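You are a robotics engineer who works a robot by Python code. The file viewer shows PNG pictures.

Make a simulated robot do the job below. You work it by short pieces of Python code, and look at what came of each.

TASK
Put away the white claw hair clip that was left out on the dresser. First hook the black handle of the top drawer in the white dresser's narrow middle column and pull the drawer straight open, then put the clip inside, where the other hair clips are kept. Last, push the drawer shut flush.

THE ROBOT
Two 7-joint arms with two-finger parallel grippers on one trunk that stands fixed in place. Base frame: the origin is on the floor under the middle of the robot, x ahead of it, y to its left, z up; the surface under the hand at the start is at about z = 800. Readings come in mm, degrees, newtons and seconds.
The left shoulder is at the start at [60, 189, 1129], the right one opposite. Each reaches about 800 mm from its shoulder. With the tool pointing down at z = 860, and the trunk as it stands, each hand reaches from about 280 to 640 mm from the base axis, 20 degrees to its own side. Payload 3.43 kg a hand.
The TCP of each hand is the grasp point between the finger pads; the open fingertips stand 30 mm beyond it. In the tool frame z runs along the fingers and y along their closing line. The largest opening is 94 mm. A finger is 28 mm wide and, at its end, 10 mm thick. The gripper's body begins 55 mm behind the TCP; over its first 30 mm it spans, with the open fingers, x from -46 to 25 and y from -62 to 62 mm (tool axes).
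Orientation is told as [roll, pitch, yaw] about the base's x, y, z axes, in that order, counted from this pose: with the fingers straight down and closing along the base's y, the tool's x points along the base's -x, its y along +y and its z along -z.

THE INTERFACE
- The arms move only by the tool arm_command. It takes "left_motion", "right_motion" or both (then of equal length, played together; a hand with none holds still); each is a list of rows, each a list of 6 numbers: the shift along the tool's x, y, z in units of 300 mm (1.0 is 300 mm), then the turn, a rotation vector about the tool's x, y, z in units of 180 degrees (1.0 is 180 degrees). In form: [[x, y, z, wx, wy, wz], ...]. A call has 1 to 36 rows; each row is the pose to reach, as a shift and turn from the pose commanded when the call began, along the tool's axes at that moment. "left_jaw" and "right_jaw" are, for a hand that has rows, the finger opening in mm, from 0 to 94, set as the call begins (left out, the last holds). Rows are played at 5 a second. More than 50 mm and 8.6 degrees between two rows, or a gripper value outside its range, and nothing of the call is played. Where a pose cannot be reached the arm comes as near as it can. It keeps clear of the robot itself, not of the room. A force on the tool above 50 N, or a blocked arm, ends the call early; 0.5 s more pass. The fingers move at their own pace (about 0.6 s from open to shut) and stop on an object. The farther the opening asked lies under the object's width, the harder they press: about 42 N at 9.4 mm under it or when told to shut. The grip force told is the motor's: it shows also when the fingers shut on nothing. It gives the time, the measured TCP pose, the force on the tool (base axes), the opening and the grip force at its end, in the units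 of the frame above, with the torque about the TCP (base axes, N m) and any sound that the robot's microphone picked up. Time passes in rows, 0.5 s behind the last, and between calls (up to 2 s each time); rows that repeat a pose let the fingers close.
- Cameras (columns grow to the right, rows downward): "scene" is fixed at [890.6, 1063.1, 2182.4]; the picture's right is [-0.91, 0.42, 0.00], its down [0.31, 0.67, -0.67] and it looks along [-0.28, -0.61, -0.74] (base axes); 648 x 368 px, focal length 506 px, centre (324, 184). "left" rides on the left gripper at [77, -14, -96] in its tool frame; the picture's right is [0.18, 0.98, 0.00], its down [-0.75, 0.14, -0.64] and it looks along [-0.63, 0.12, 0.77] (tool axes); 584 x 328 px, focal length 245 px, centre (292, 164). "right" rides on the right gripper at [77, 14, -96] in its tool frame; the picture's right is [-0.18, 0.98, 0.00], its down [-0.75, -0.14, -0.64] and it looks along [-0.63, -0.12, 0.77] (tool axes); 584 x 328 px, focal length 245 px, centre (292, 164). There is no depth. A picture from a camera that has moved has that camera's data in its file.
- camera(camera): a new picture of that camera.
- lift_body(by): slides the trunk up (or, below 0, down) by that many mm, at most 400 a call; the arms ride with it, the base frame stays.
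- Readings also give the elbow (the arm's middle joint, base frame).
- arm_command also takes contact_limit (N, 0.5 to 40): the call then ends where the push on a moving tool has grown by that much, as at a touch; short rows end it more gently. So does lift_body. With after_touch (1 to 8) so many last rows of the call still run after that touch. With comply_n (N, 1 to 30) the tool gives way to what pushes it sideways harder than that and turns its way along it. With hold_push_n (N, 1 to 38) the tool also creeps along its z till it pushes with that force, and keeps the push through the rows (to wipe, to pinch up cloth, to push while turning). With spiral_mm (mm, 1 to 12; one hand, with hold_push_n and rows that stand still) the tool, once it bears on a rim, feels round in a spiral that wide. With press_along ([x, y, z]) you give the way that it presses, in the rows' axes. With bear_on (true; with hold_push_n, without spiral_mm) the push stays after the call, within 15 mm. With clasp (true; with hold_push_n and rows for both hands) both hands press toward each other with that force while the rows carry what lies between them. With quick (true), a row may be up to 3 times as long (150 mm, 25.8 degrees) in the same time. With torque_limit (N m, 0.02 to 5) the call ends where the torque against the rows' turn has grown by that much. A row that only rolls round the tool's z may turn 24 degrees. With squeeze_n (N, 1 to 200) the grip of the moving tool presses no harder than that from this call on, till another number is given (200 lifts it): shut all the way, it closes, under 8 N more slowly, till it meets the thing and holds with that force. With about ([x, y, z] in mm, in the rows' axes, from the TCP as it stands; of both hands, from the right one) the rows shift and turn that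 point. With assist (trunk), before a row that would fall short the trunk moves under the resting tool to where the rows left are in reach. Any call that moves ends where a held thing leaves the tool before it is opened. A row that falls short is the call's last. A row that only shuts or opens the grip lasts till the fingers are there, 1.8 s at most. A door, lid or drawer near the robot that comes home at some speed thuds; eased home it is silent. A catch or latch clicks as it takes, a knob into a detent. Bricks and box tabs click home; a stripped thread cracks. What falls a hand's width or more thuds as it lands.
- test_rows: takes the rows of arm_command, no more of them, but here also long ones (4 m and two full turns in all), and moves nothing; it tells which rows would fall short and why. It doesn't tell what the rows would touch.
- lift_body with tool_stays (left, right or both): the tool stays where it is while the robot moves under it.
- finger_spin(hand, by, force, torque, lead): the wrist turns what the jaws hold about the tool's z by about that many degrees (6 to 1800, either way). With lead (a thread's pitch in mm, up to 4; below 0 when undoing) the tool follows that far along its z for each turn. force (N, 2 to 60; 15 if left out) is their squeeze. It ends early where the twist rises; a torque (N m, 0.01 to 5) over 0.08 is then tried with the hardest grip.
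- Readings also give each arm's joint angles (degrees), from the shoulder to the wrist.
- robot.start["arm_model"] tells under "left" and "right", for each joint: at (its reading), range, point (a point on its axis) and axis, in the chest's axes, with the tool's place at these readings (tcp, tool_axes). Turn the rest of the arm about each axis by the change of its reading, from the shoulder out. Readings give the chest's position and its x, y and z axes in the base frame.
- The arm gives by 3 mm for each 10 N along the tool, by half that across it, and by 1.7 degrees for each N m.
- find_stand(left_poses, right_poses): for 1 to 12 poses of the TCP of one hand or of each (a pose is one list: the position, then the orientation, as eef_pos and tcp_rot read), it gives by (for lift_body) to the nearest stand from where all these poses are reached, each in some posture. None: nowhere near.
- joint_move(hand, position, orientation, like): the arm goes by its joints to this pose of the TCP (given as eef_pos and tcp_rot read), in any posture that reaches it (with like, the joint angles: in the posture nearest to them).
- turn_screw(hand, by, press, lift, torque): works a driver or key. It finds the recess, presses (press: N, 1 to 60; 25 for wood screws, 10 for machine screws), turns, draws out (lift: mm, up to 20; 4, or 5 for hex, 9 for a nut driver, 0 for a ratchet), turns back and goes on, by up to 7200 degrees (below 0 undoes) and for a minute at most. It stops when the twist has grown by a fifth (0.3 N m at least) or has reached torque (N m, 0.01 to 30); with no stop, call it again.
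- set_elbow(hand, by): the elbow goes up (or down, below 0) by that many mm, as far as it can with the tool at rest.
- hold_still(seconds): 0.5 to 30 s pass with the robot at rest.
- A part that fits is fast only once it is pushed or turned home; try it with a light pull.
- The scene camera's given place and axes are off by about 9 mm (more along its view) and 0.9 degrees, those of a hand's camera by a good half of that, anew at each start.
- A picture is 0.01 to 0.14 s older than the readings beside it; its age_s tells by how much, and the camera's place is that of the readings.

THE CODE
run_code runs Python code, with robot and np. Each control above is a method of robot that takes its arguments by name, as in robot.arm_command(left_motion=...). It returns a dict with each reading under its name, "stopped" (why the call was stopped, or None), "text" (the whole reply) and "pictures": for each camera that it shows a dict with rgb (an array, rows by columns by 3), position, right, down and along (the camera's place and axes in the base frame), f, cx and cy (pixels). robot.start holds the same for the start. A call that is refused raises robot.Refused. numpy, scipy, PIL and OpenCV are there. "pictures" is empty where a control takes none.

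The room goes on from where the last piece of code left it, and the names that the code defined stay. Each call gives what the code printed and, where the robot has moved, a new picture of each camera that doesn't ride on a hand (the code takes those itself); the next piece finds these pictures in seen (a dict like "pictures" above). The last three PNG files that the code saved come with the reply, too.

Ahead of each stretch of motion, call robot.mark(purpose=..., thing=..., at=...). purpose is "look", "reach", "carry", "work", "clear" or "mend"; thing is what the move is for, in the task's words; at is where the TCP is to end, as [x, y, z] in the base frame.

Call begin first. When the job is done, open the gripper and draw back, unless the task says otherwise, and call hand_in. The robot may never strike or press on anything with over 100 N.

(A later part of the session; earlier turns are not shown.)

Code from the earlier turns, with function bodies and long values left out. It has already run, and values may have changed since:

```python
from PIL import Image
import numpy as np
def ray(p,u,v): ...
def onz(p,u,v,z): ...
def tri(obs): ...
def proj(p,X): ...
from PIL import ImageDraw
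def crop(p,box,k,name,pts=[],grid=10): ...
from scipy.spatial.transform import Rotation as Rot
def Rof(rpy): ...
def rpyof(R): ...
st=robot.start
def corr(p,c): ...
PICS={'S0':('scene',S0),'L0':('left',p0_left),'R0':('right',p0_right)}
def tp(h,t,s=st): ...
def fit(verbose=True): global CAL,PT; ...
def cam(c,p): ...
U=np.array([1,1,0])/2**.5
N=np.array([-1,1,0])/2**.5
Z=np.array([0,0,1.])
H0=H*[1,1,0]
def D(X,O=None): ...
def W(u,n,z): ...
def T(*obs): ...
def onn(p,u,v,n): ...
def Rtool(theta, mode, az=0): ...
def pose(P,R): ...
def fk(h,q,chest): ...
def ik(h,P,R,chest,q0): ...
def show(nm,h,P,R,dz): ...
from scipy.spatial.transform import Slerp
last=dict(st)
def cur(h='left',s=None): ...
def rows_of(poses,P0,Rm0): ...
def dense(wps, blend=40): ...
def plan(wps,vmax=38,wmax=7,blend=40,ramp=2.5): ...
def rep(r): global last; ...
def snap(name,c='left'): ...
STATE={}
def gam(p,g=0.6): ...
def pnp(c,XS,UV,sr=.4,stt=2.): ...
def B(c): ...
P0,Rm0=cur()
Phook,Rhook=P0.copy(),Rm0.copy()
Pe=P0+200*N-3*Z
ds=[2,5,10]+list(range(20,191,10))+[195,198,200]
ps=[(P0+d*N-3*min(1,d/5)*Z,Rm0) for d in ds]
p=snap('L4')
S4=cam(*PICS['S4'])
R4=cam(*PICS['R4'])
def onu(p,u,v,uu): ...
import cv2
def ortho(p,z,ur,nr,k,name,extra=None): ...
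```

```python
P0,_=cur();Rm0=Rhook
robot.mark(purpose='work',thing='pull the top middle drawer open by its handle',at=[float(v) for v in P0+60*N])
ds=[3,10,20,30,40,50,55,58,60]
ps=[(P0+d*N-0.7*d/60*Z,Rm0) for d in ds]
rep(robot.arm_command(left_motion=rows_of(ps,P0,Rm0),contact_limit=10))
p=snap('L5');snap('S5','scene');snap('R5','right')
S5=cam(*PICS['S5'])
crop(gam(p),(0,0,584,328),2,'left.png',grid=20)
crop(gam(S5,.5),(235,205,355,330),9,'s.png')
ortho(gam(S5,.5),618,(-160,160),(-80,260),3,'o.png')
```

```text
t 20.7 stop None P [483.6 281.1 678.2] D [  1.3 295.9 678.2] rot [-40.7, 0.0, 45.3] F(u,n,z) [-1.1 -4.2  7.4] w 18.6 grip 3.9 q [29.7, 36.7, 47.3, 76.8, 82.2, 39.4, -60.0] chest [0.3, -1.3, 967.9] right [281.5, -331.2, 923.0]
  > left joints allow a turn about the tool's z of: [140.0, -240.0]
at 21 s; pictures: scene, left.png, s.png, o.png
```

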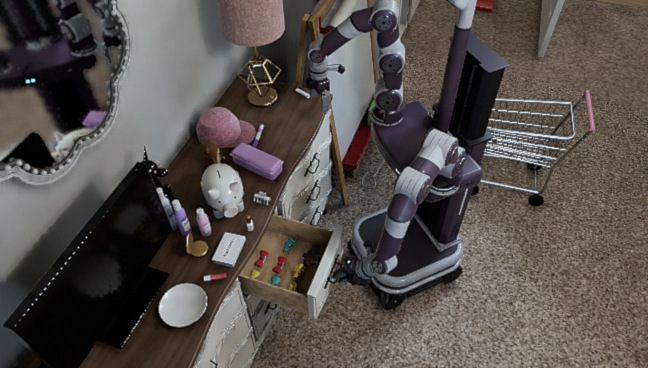

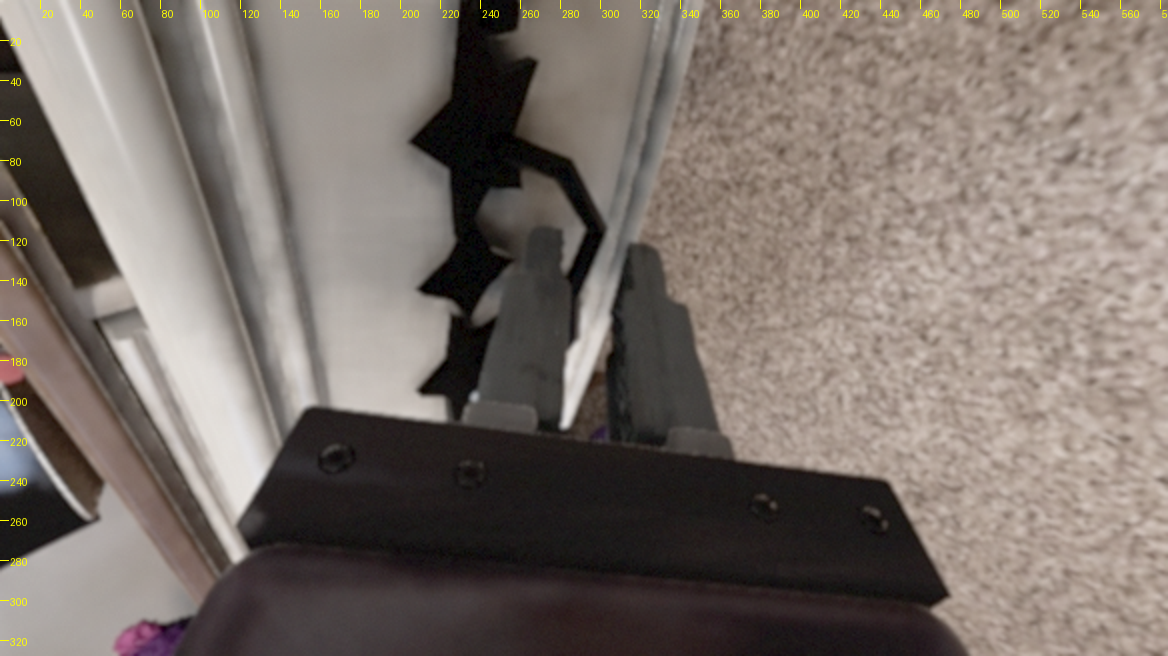

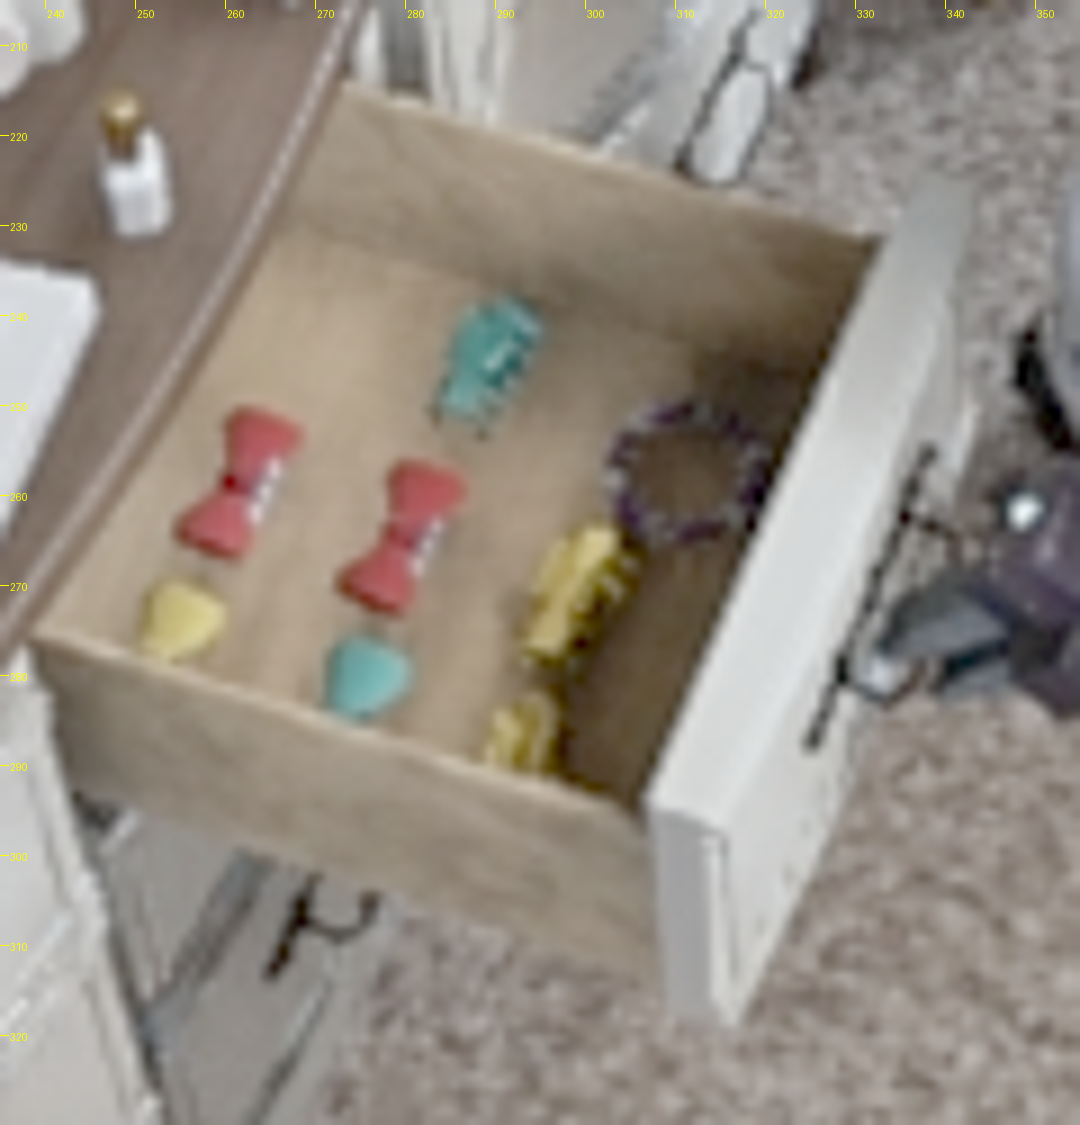

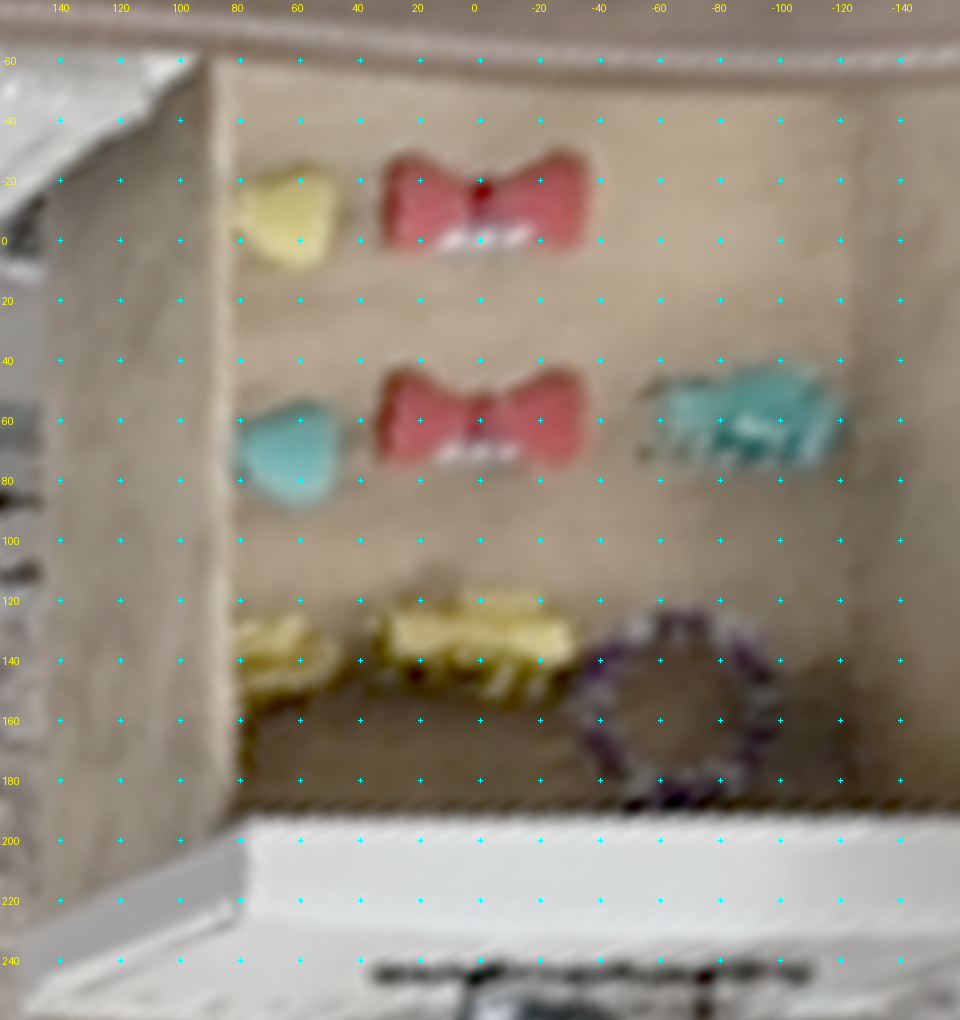

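```python
Popen,Ropen=cur()
print('handle ends',D(onz(S5,338.2,255,685.5)),D(onz(S5,325.5,287.2,685.5)))
Rp=Rtool(28,'pinch')
CL=W(-120.5,-41,808)            # middle of the clip at the height of its teeth's knees
def grasp_tcp(CL,R,zc,dn=9):
    # lower corner of the fingertips at height zc, dn in front of the clip's middle
    c=CL+dn*N;c[2]=zc
    return c-R@np.array([14,0,30.])
Pg=grasp_tcp(CL,Rp,802.5);Ppre=Pg-60*Rp[:,2];print(D(Pg),D(Ppre))
P0,Rm0=Popen,Rhook
loc=[(0,-2.5,-2),(0,-3.5,-10),(0,-3.5,-24),(0,-5,-38),(0,-8,-46)]
ps1=[(P0+Rm0@np.array(l,float),Rm0) for l in loc]
P1=ps1[-1][0]
Rmid=Slerp([0,1],Rot.from_matrix([Rm0,Rp]))(0.3).as_matrix()
def way(P1,R1): return plan([(P1,R1),(W(-15,315,850),Rmid),(Ppre,Rp)],vmax=40,wmax=8,blend=65)
ps2=way(P1,Rm0)
t=robot.test_rows(left_motion=rows_of(ps1+ps2+[(Pg,Rp)],P0,Rm0))['text'];print(len(ps2),t)
for P,R in ps2: print(D(P),'tip',D(P+30*R[:,2]))
if 'every row' in t:
    robot.mark(purpose='clear',thing='black handle of the top middle drawer',at=[float(v) for v in P1])
    rep(robot.arm_command(left_motion=rows_of(ps1,P0,Rm0)))
    p=snap('L6');crop(gam(p),(0,0,584,328),2,'left1.png',grid=20)
    if last['stopped'] is None and np.linalg.norm(last['left_ft_force'])<4:
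        P0,Rm0=cur()
        robot.mark(purpose='reach',thing='white claw hair clip',at=[float(v) for v in Pg])
        rep(robot.arm_command(left_motion=rows_of(way(P0,Rm0),P0,Rm0),left_jaw=52))
        p=snap('L7');snap('S7','scene')
        crop(p,(0,0,584,328),2,'left.png',[proj(cam('left',p),CL+a*14*U+b*25*N) for a in (-1,1) for b in (-1,0,1)],grid=20)
```

```text
handle ends [-67.  257.9 685.5] [ 65.9 258.8 685.5]
[-120.5  -30.3  835.6] [-120.5   -2.1  888.5]
15 every row is in reach
[5.000e-01 3.192e+02 7.257e+02] tip [4.000e-01 2.999e+02 7.027e+02]
[ -2.2 318.5 747.3] tip [ -2.5 299.4 724.2]
[ -6.7 317.3 783.4] tip [ -7.3 298.6 759.9]
[-12.6 311.  817.9] tip [-13.5 292.7 794.1]
[-22.2 290.5 844.5] tip [-23.3 272.6 820.4]
[-29.7 270.3 854.1] tip [-31.  252.9 829.7]
[-40.8 237.4 859.4] tip [-42.1 220.4 834.7]
[-52.5 202.2 863.7] tip [-53.9 185.7 838.7]
[-64.3 167.  868. ] tip [-65.5 150.9 842.7]
[-76.  131.7 872.3] tip [-77.1 116.1 846.7]
[-87.7  96.5 876.6] tip [-88.6  81.3 850.7]
[-99.4  61.3 880.8] tip [-100.    46.5  854.7]
[-111.1   26.1  885.1] tip [-111.4   11.7  858.8]
[-118.2    4.9  887.7] tip [-118.2   -9.2  861.2]
[-120.5   -2.1  888.5] tip [-120.5  -16.2  862. ]
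t 22.1 stop None P [465.2 299.7 716.9] D [  1.5 322.1 716.9] rot [-40.3, 0.1, 45.5] F(u,n,z) [ 0.1  0.4 -0.1] w 18.0 grip 0.0 q [33.3, 29.5, 46.0, 83.3, 76.6, 40.6, -57.0] chest [1.2, -0.3, 968.1] right [281.4, -330.0, 923.9]
  > left joints allow a turn about the tool's z of: [140.0, -240.0]
t 25.7 stop None P [607.  -18.5 886.7] D [-123.2   -3.2  886.7] rot [0.1, -27.5, -45.4] F(u,n,z) [-0.1 -1.1  0.4] w 51.9 grip 0.1 q [-16.2, 35.5, 19.1, 62.5, 20.3, 40.1, -42.2] chest [1.1, -0.5, 967.9] right [282.3, -330.9, 923.8]
  > left joints allow a turn about the tool's z of: [130.0, -210.0]
at 26 s; pictures: scene, left1.png, left.png
```

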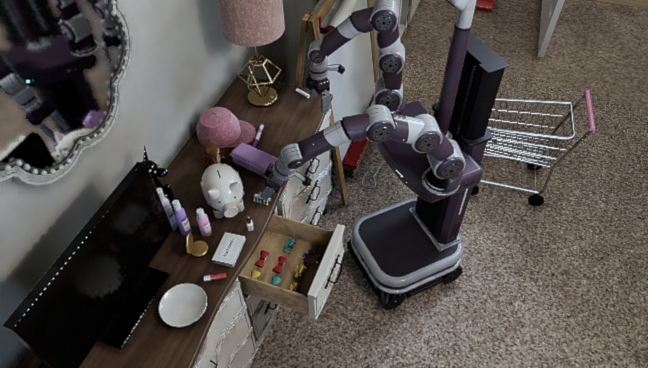

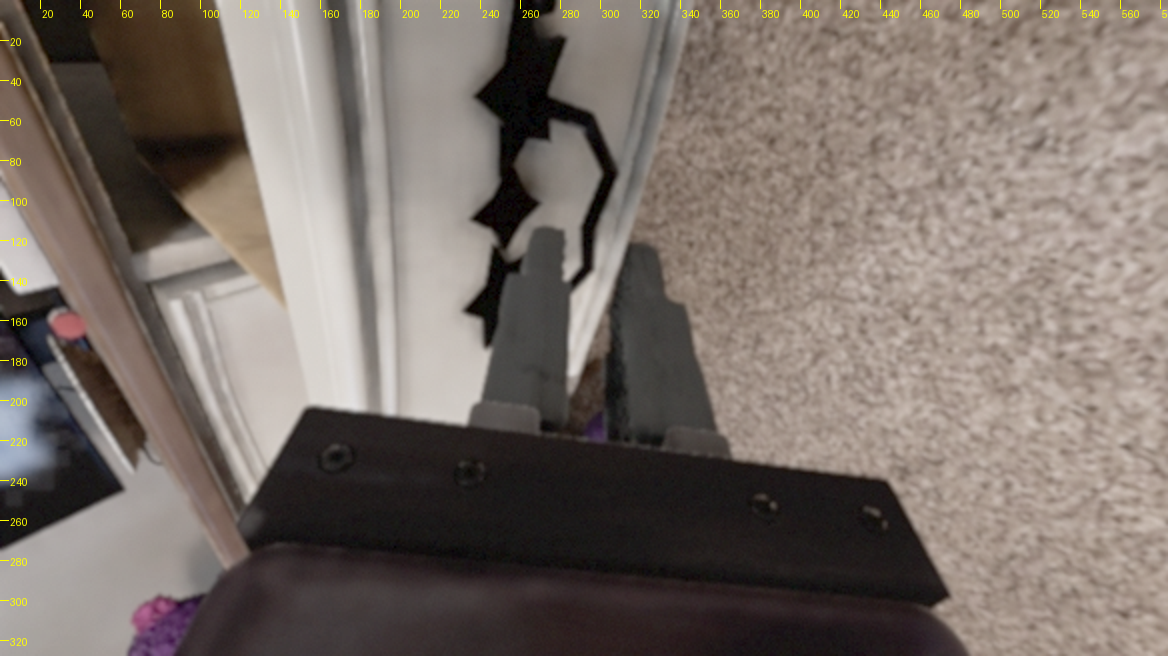

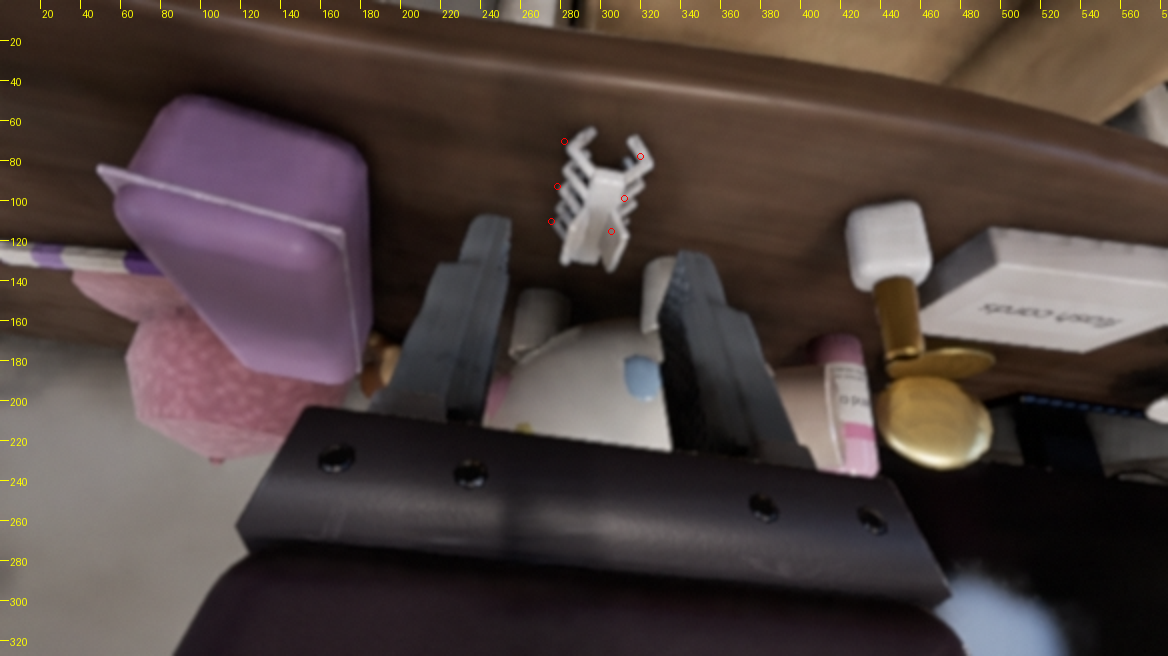

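```python
L7=cam(*PICS['L7'])
crop(L7,(260,50,345,145),11,'left.png',grid=5)
crop(PICS['L1'][1],(20,210,100,275),12,'left1.png',grid=5)
```

```text
at 26 s; pictures: left.png, left1.png
```

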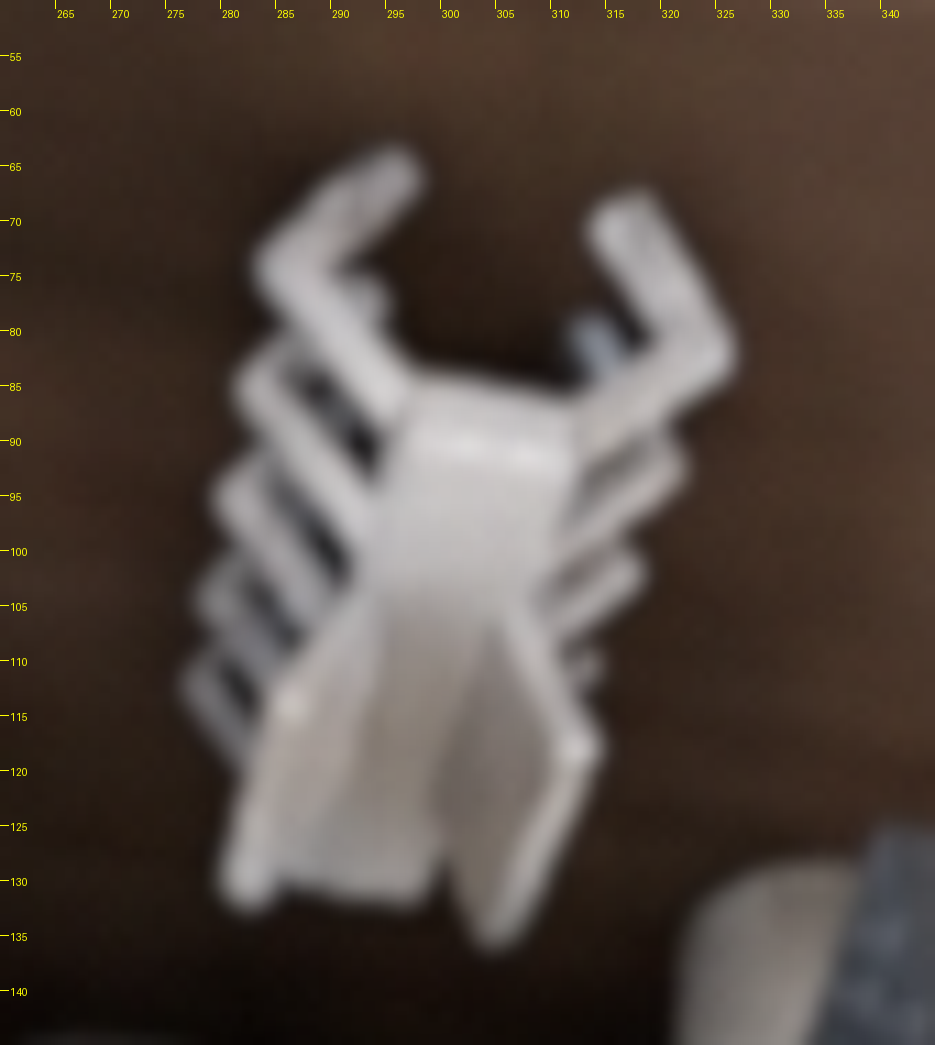

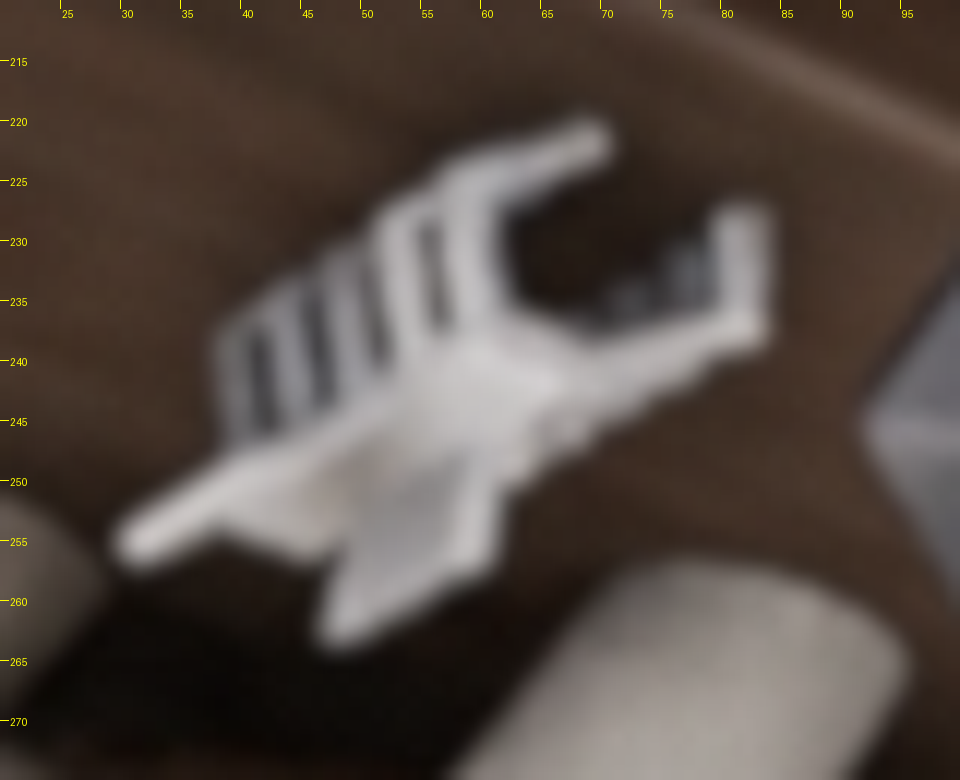

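```python
L0=cam(*PICS['L0']);L1=cam(*PICS['L1']);Sc=cam(*PICS['S0'])
F={'knee+':[(L7,324,81.8),(L1,82,237.3),(L0,142.3,159.3),(Sc,267.4,204.3)],
'knee-':[(L7,285.8,74.3),(L1,58.5,225.5),(L0,128,147.8)],
'tip+':[(L7,316.5,69.3),(L1,81.8,228),(L0,141.5,152.8)],
'tip-':[(L7,296.3,65.3),(L1,69.5,221.3),(L0,134.3,147.2)],
'wing+f':[(L7,312.7,117.7),(L1,59.8,256.6),(L0,128.7,170.3)],
'wing+b':[(L7,305,134.3),(L1,48,262.6),(L0,119.8,175.3)],
'wing-b':[(L7,282.5,130.6),(L1,31.3,255.5),(L0,109.7,168.2)],
'knee-5':[(L7,278.3,112.3),(L1,39.3,238.8),(L0,111.5,160.5)]}
for k,v in F.items(): print(k,T(*v))
for z in (808,810):
    print(z,[D(onz(L7,*q,z))[:2].tolist() for q in [(285.8,74.3),(283.5,85.5),(281.5,95.5),(279.8,104.5),(278.3,112.3)]])
    print(z,[D(onz(L7,*q,z))[:2].tolist() for q in [(324,81.8),(320.3,92.3),(316.7,102),(313,110.5)]])
P0,Rm0=cur()
for q in [(152,204),(443,240),(118,262),(475,298)]:
    o,d=ray(L7,*q);o=Rm0.T@(o-P0);d=Rm0.T@d;print(q,(o+d*(25-o[0])/d[0]).round(1))
print('pig feet',D(onz(L7,335,128,800)),D(onz(L7,270,144,800)),'case',D(onz(L7,171,115,843)))
```

```text
knee+ (array([-104.4,  -14.2,  812.3]), array([0.6, 0.6, 0.4, 0.6]))
knee- (array([-132.7,  -15.1,  810.9]), array([0.9, 0.5, 0.7]))
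tip+ (array([-111.4,  -13.5,  802.7]), array([1.3, 0.4, 0.8]))
tip- (array([-126.1,  -15.4,  800.9]), array([1.1, 0.9, 0.3]))
wing+f (array([-107.9,  -29.1,  835.1]), array([0.9, 0.5, 0.5]))
wing+b (array([-109.8,  -49.6,  837.7]), array([1.3, 0.9, 0.5]))
wing-b (array([-128.3,  -50.8,  836.6]), array([1.3, 0.8, 0.5]))
knee-5 (array([-132.8,  -62.5,  812.2]), array([0.9, 0.6, 0.4]))
808 [[-131.7, -18.8], [-131.8, -31.1], [-131.8, -43.4], [-131.8, -55.8], [-131.8, -67.8]]
808 [[-102.7, -18.9], [-102.2, -31.0], [-101.9, -43.6], [-102.0, -56.0]]
810 [[-131.7, -16.6], [-131.8, -28.7], [-131.9, -40.9], [-131.9, -53.1], [-131.9, -64.9]]
810 [[-103.2, -16.8], [-102.7, -28.7], [-102.4, -41.1], [-102.6, -53.3]]
(152, 204) [ 25.  -44.9 -55.9]
(443, 240) [ 25.   48.4 -55.6]
(118, 262) [ 25.  -45.  -73.7]
(475, 298) [ 25.   48.7 -74. ]
pig feet [-70.7 -89.8 800. ] [-134.1 -148.8  800. ] case [-210.1  -43.6  843. ]
at 26 s; pictures: none, as the robot has not moved
```

```python
# TCP pose that belongs to a hand picture's own reading
Pn,Rn=cur('left',st)
_all=[(cur('left',STATE[k]),PICS[k][1]) for k in STATE if k[0]=='L']
MR=Rot.from_matrix([R.T@B(corr(p,np.zeros(6))) for (P,R),p in _all]).mean().as_matrix()
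MT=np.mean([R.T@(p['position']-P) for (P,R),p in _all],axis=0);print(MT)
def tcp_of(p):
    R=B(corr(p,np.zeros(6)))@MR.T;return p['position']-R@MT,R
Pp,Rpp=tcp_of(PICS['L7'][1]);P0,Rm0=cur();print(D(Pp),rpyof(Rpp).round(1),D(P0))
CL=W(-117.5,-39.5,811.5)
Pg=grasp_tcp(CL,Rp,803,dn=10);print(D(Pg))
Pb=(Pp+P0)/2;Pb[:2]=Pp[:2]
robot.mark(purpose='reach',thing='white claw hair clip',at=[float(v) for v in Pg])
ps=plan([(Pb,Rm0),(Pg-30*Rp[:,2],Rp),(Pg,Rp)],vmax=10,ramp=1,blend=15)
rep(robot.arm_command(left_motion=rows_of(ps,Pb,Rm0),contact_limit=5))
p=snap('L8');crop(p,(150,40,450,260),4,'left1.png',grid=20)
```

```text
[ 76.87061785 -14.57792196 -96.94324853]
[-121.9   -2.7  886.8] [  0.1 -27.5 -45.4] [-123.2   -3.2  886.7]
[-117.5  -27.8  836.1]
t 28.4 stop None P [627.8 -33.  836.1] D [-118.8  -28.2  836.1] rot [-0.1, -28.4, -44.8] F(u,n,z) [ 0.4  0.7 -0.3] w 51.9 grip 0.0 q [-16.9, 44.3, 19.0, 56.6, 22.1, 36.6, -43.0] chest [1.2, -0.6, 967.9] right [282.4, -330.9, 923.7]
  > left joints allow a turn about the tool's z of: [130.0, -210.0]
at 28 s; pictures: scene, left1.png
```

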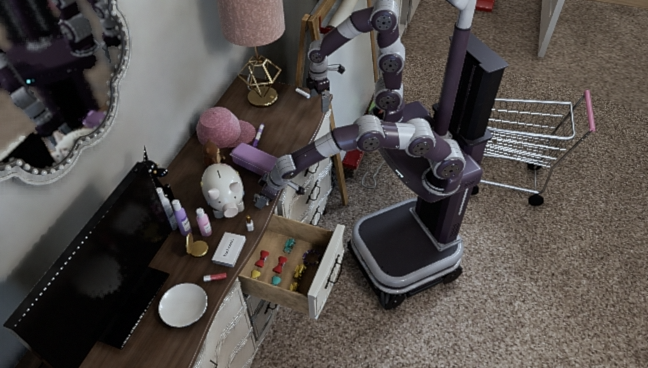

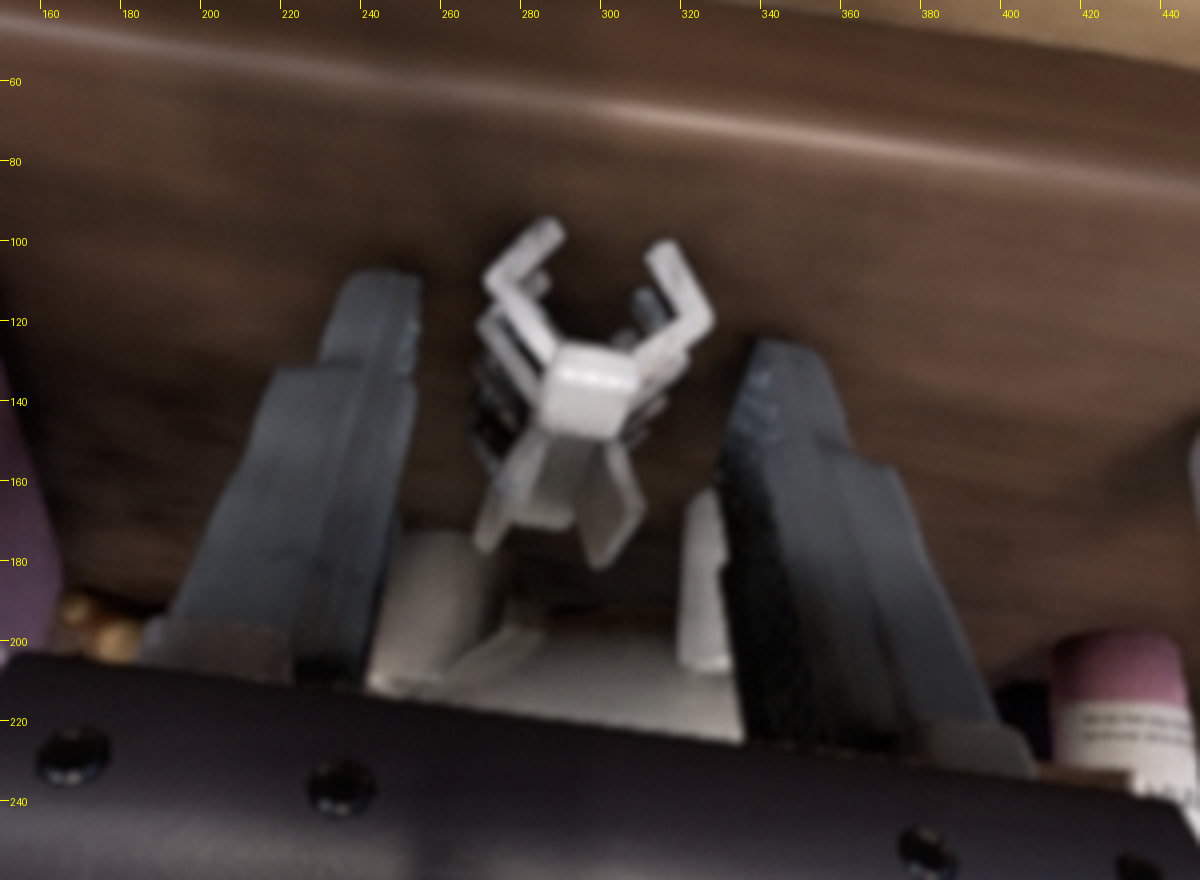

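```python
rep(robot.arm_command(left_motion=[[0,0,0,0,0,0]],left_jaw=0,squeeze_n=10))
p=snap('L9');crop(p,(150,40,450,260),4,'left1.png',grid=20)
Pgr,Rgr=cur()
# clearance check for the set-down pose
Pd=W(-66,26,836-800+614)
show('drop','left',Pd,Rp,-160);show('drop33','left',Pd,Rtool(33,'pinch'),-160)
show('above','left',Pd-150*Rp[:,2],Rp,-160)
snap('S9','scene');crop(gam(PICS['S9'][1],.7),(225,120,335,225),10,'s.png')
```

```text
t 30.4 stop None P [628.  -32.9 835.8] D [-118.6  -28.2  835.8] rot [0.1, -28.2, -44.8] F(u,n,z) [0.4 0.3 0.4] w 30.8 grip 8.0 q [-17.0, 44.5, 18.9, 56.5, 21.8, 36.7, -42.7] chest [1.3, -0.6, 967.9] right [282.5, -330.9, 923.7]
  > left joints allow a turn about the tool's z of: [130.0, -210.0]
drop         l [ -9.  61.  29.  48.  42.  24. -72.] err 0.0 0.0 sh-wr 523 elb [ 355.  143. 1009.]
drop33       l [ -8.  56.  44.  37.  52.  25. -82.] err 0.0 0.0 sh-wr 513 elb [340. 151. 996.]
above        l [ -4.  30.  37.  70.  42.  28. -76.] err 0.0 0.0 sh-wr 449 elb [ 299.  174. 1137.]
at 30 s; pictures: scene, left1.png, s.png
```

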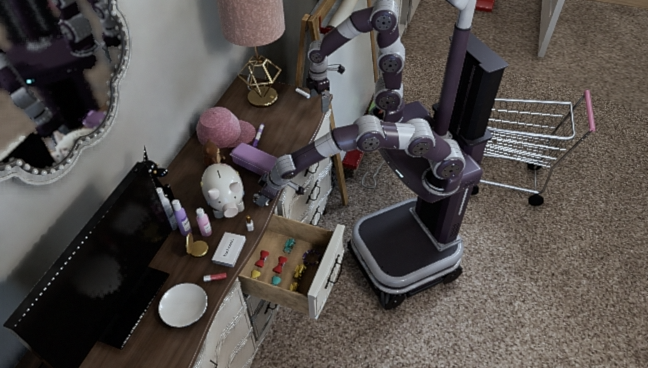

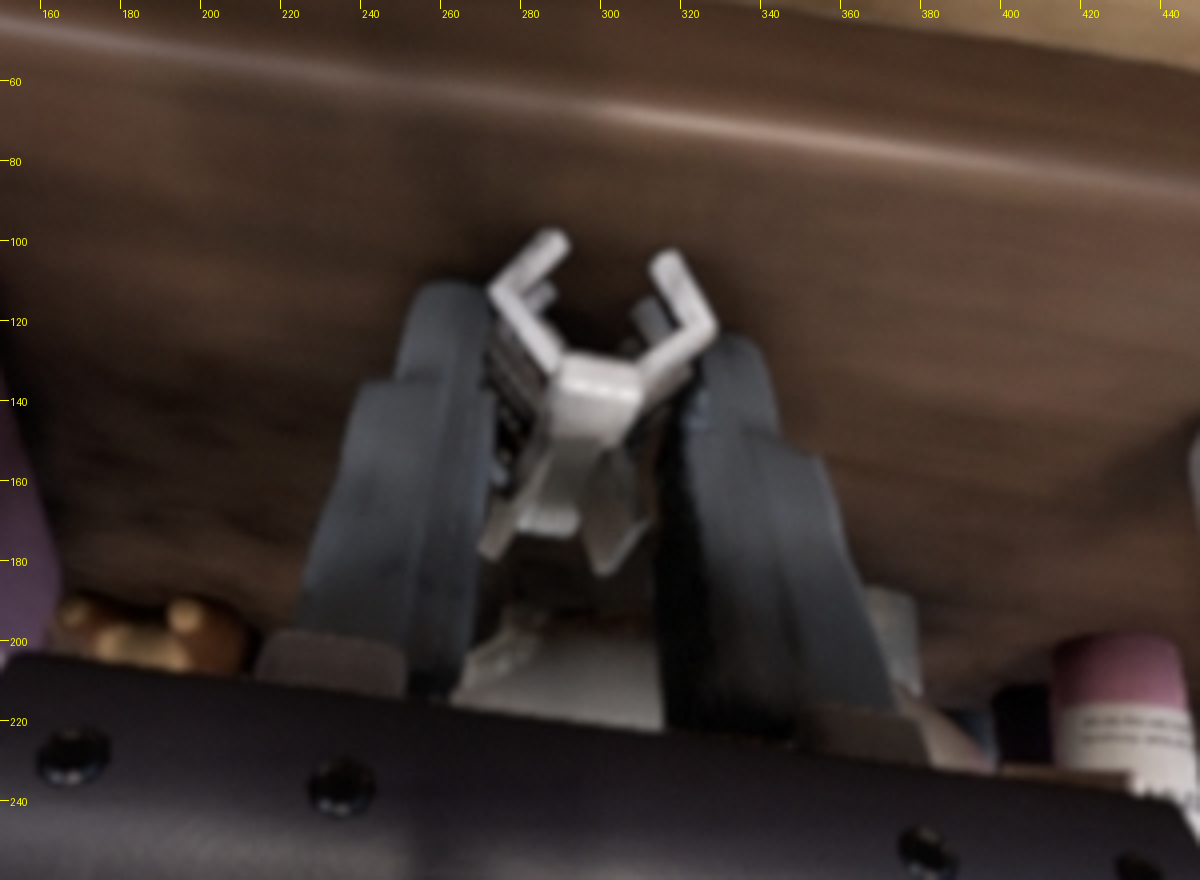

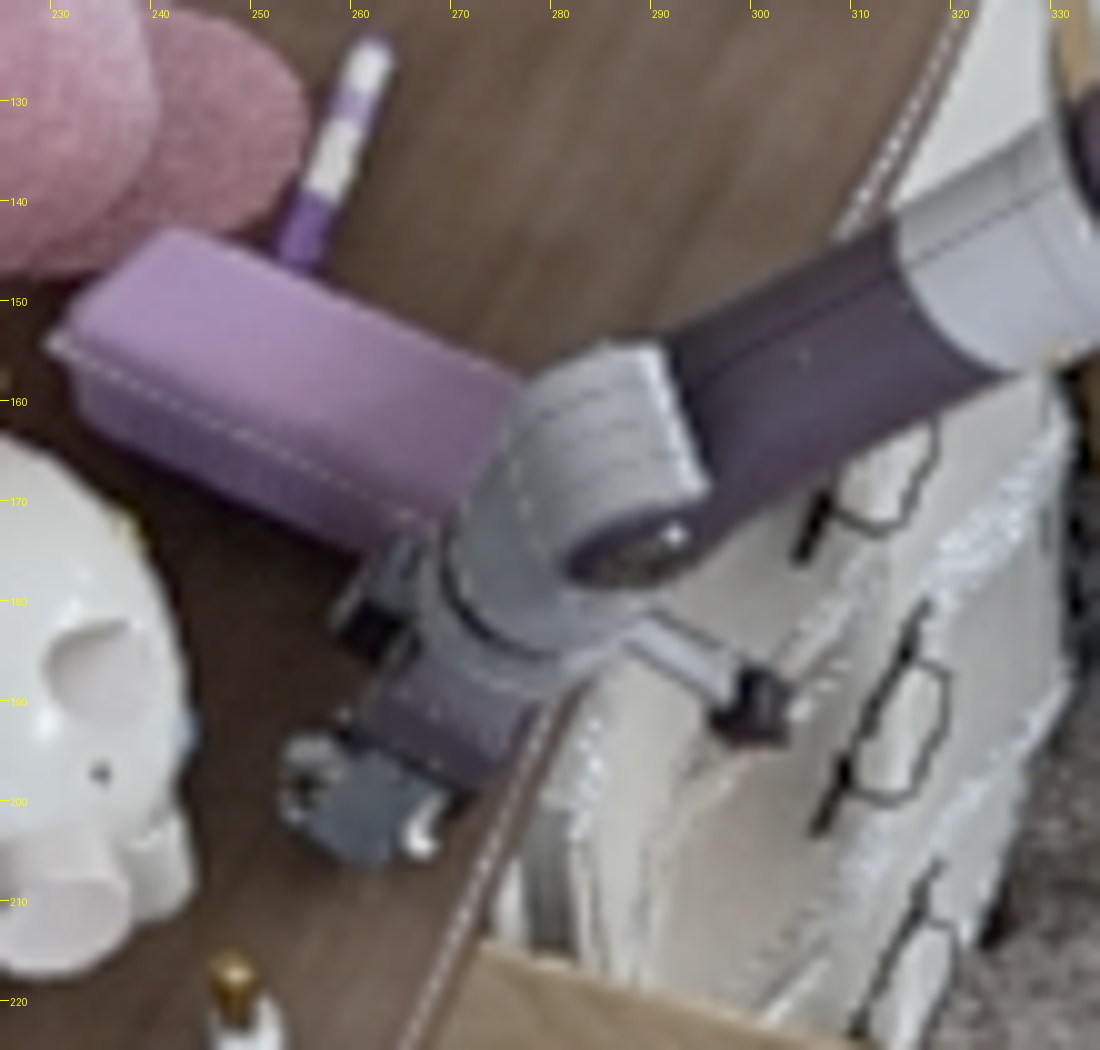

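```python
P0,Rm0=cur()
Pd=W(-66,27,650)
robot.mark(purpose='carry',thing='white claw hair clip into the drawer',at=[float(v) for v in Pd])
ps=plan([(P0,Rm0),(W(-117,-18,874),Rm0),(W(-70,112,858),Rm0),(W(-66,92,770),Rm0),(W(-66,54,697),Rm0)],vmax=30,blend=[18,45,30],ramp=3)
for P,R in ps: print(D(P))
rows=rows_of(ps,P0,Rm0);t=robot.test_rows(left_motion=rows+rows_of([(Pd-8*Z,Rm0)],P0,Rm0))['text'];print(t)
if 'every row' in t:
    rep(robot.arm_command(left_motion=rows))
    p=snap('L10');snap('S10','scene');L10=cam('left',p)
    crop(gam(p,.7),(0,0,584,328),2,'left.png',[proj(L10,W(-66+a*15,15+b*27,614)) for a in (-1,1) for b in (-1,1)],grid=20)
    crop(gam(PICS['S10'][1],.6),(235,170,355,300),8,'s.png')
```

```text
[-118.4  -26.9  840.6]
[-117.8  -23.1  854.9]
[-113.4   -8.1  871.9]
[-103.4   19.7  869.4]
[-93.3  47.5 865.9]
[-83.3  75.2 862.3]
[-73.4  98.8 848.6]
[-68.4 103.2 820.4]
[-67.   96.7 791.5]
[-66.2  87.4 763.3]
[-66.   74.6 736.5]
[-66.   63.1 714.6]
[-66.   56.3 701.4]
[-66.  54. 697.]
every row is in reach
t 33.6 stop None P [605.8  63.5 697.1] D [-66.1  55.6 697.1] rot [0.0, -28.2, -44.8] F(u,n,z) [ 0.4  0.4 -0.2] w 30.8 grip 7.9 q [-6.9, 47.3, 35.3, 57.1, 45.6, 24.1, -77.5] chest [1.2, -0.3, 967.9] right [282.3, -330.6, 923.9]
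  > left joints allow a turn about the tool's z of: [110.0, -260.0]
at 34 s; pictures: scene, left.png, s.png
```

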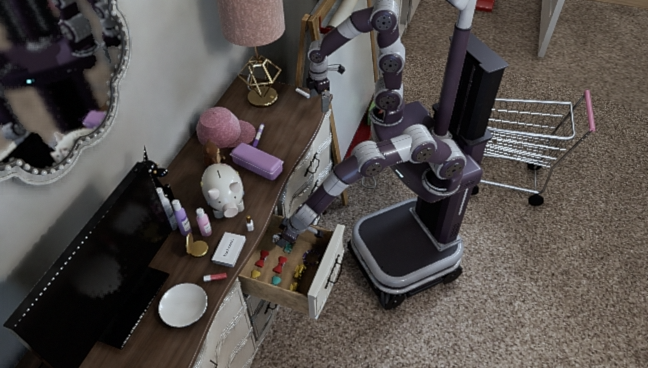

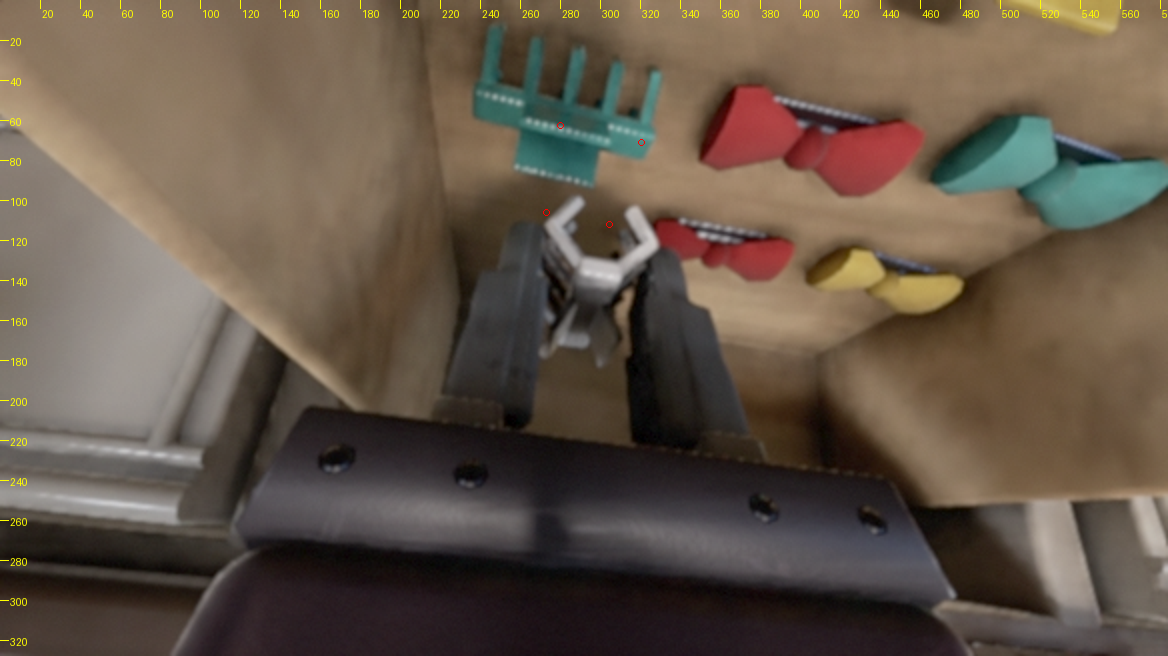

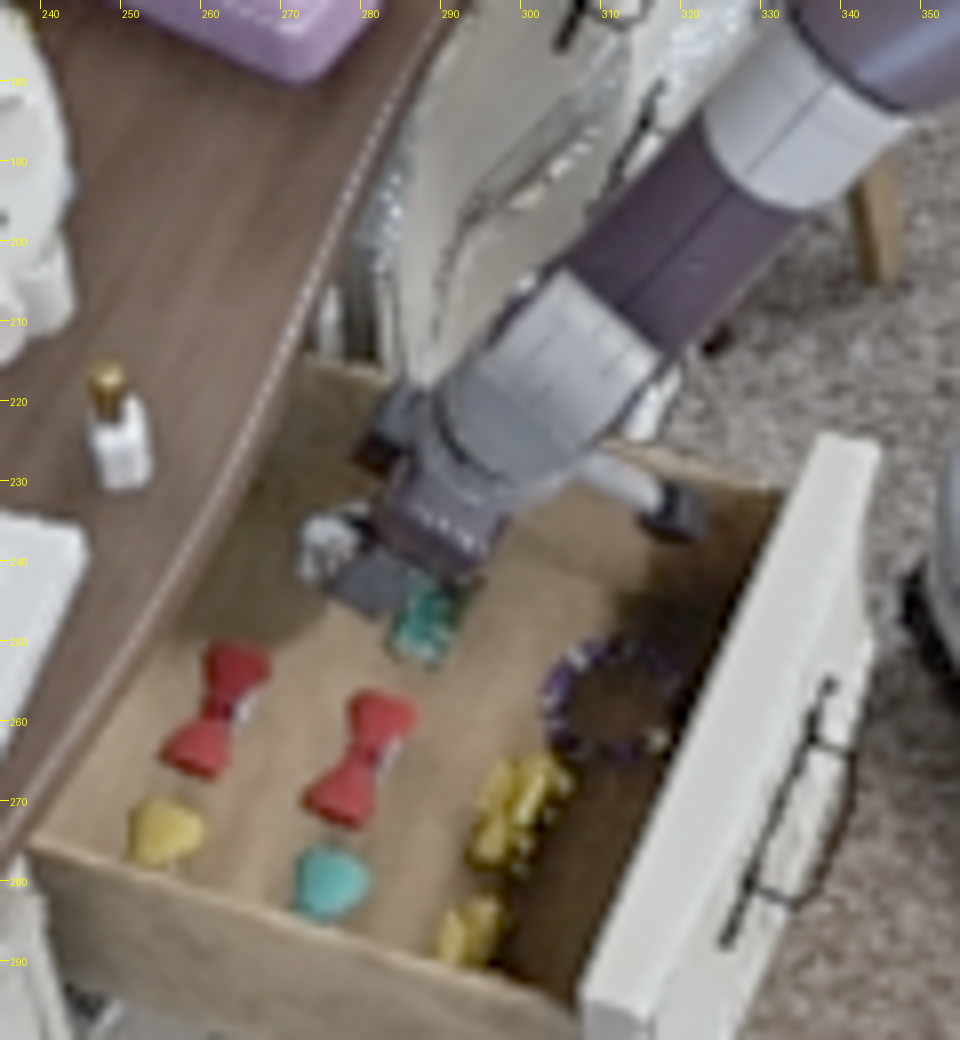

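```python
S10=cam(*PICS['S10'])
print('red knot near',T((L10,305.5+100,75),(S10,279.8,264.3)),'far',T((L10,357.5,127),(S10,261,258.3)))
for z in (610,614,618):
    print(z,[D(onz(L10,*q,z))[:2].tolist() for q in [(214,40),(229,145),(411,178),(500,130)]])
for q in [(246,30),(326,50)]: print('green knees',D(onz(L10,*q,625)))
for q in [(257,83),(296,92),(262,60),(304,70)]: print('green wings',D(onz(L10,*q,650)))
for q in [(248,12),(328,34)]: print('green tips',D(onz(L10,*q,615)))
for q in [(327,111),(350,78),(367,43)]: print('bow ends',D(onz(L10,*q,622)))
crop(gam(L10,.55),(220,0,400,230),5,'left.png')
```

```text
red knot near (array([  1.6,  62.1, 623.2]), array([1.2, 1.2])) far (array([ 1.000e-01, -1.280e+01,  6.205e+02]), array([1.6, 1.6]))
610 [[-128.3, 46.0], [-129.2, -120.7], [137.3, -132.3], [132.6, 11.5]]
614 [[-127.0, 49.9], [-127.8, -112.0], [130.9, -123.2], [126.3, 16.4]]
618 [[-125.7, 53.7], [-126.5, -103.3], [124.5, -114.2], [120.1, 21.2]]
green knees [-103.7   72.6  625. ]
green knees [-55.3  70.9 625. ]
green wings [-93.   59.6 650. ]
green wings [-69.2  58.3 650. ]
green wings [-91.1  78.2 650. ]
green wings [-68.4  77.3 650. ]
green tips [-104.3   76.3  615. ]
green tips [-55.5  73.9 615. ]
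bow ends [-35.    7.1 622. ]
bow ends [-31.4  49.6 622. ]
bow ends [-32.9  79.3 622. ]
at 34 s; pictures: left.png
```

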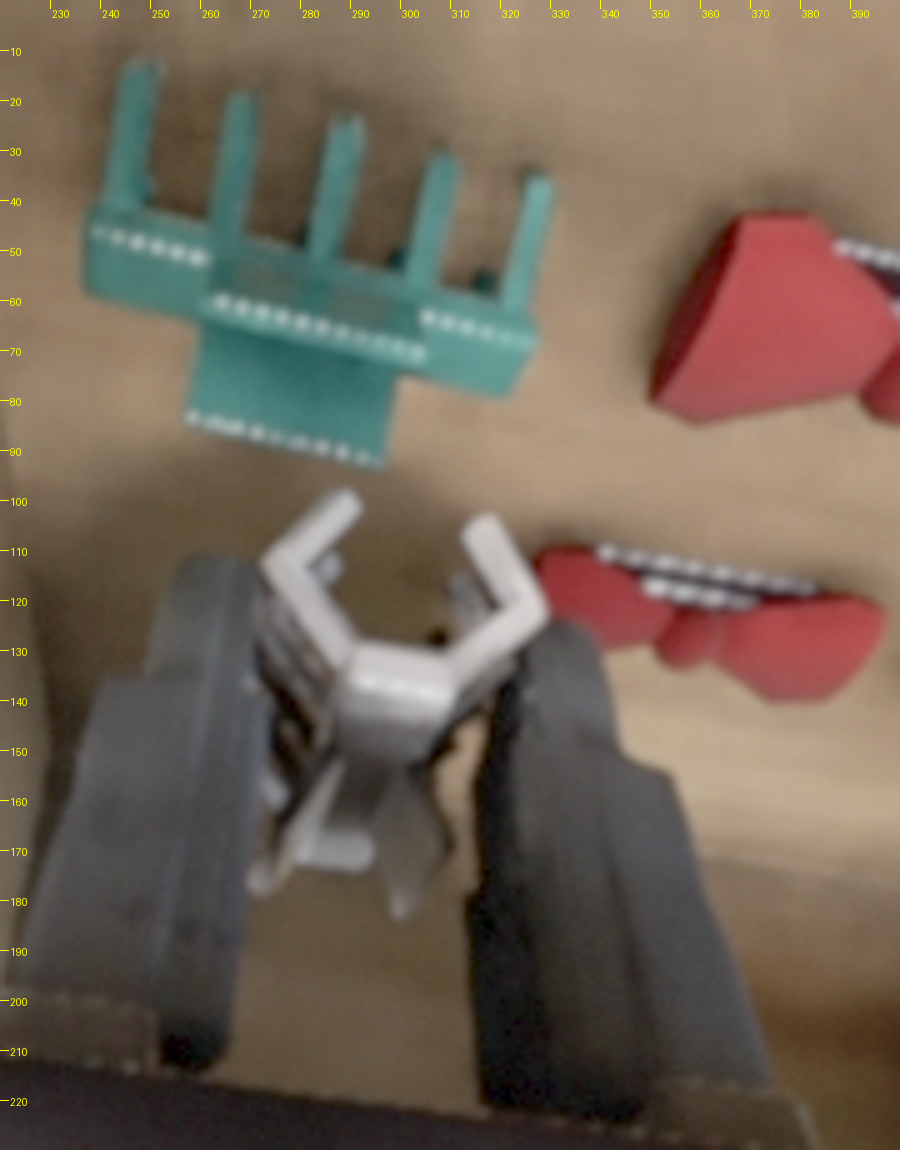

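```python
P0,Rm0=cur()
Pd=W(-69,22,649)
robot.mark(purpose='carry',thing='white claw hair clip into the drawer',at=[float(v) for v in Pd])
ps=plan([(P0,Rm0),(W(-69,27,672),Rm0),(W(-69,22,655),Rm0)],vmax=8,ramp=1,blend=8)
ps+=[(W(-69,22,z),Rm0) for z in np.arange(653.8,644,-1.2)]
rep(robot.arm_command(left_motion=rows_of(ps,P0,Rm0),contact_limit=2.5))
p=snap('L11');snap('S11','scene');L11=cam('left',p)
crop(gam(p,.7),(0,0,584,328),2,'left.png',grid=20)
crop(gam(PICS['S11'][1],.6),(235,170,355,300),8,'s.png')
```

```text
t 38.3 stop stopped in row 17 (left hand): the force on the tool changed by as much as was asked; the commanded pose now lies on the row's line, as far along as the tool got P [629.6  36.6 647.1] D [-68.3  19.8 647.1] rot [0.0, -28.2, -44.8] F(u,n,z) [-0.1 -0.5 -0.5] w 30.8 grip 8.2 q [-9.5, 62.3, 28.3, 47.2, 42.2, 24.2, -71.6] chest [1.3, -0.4, 967.8] right [282.4, -330.7, 923.8]
  > left joints allow a turn about the tool's z of: [110.0, -250.0]
  > stopped in row 17 (left hand): the force on the tool changed by as much as was asked; the commanded pose now lies on the row's line, as far along as the tool got
at 38 s; pictures: scene, left.png, s.png
```

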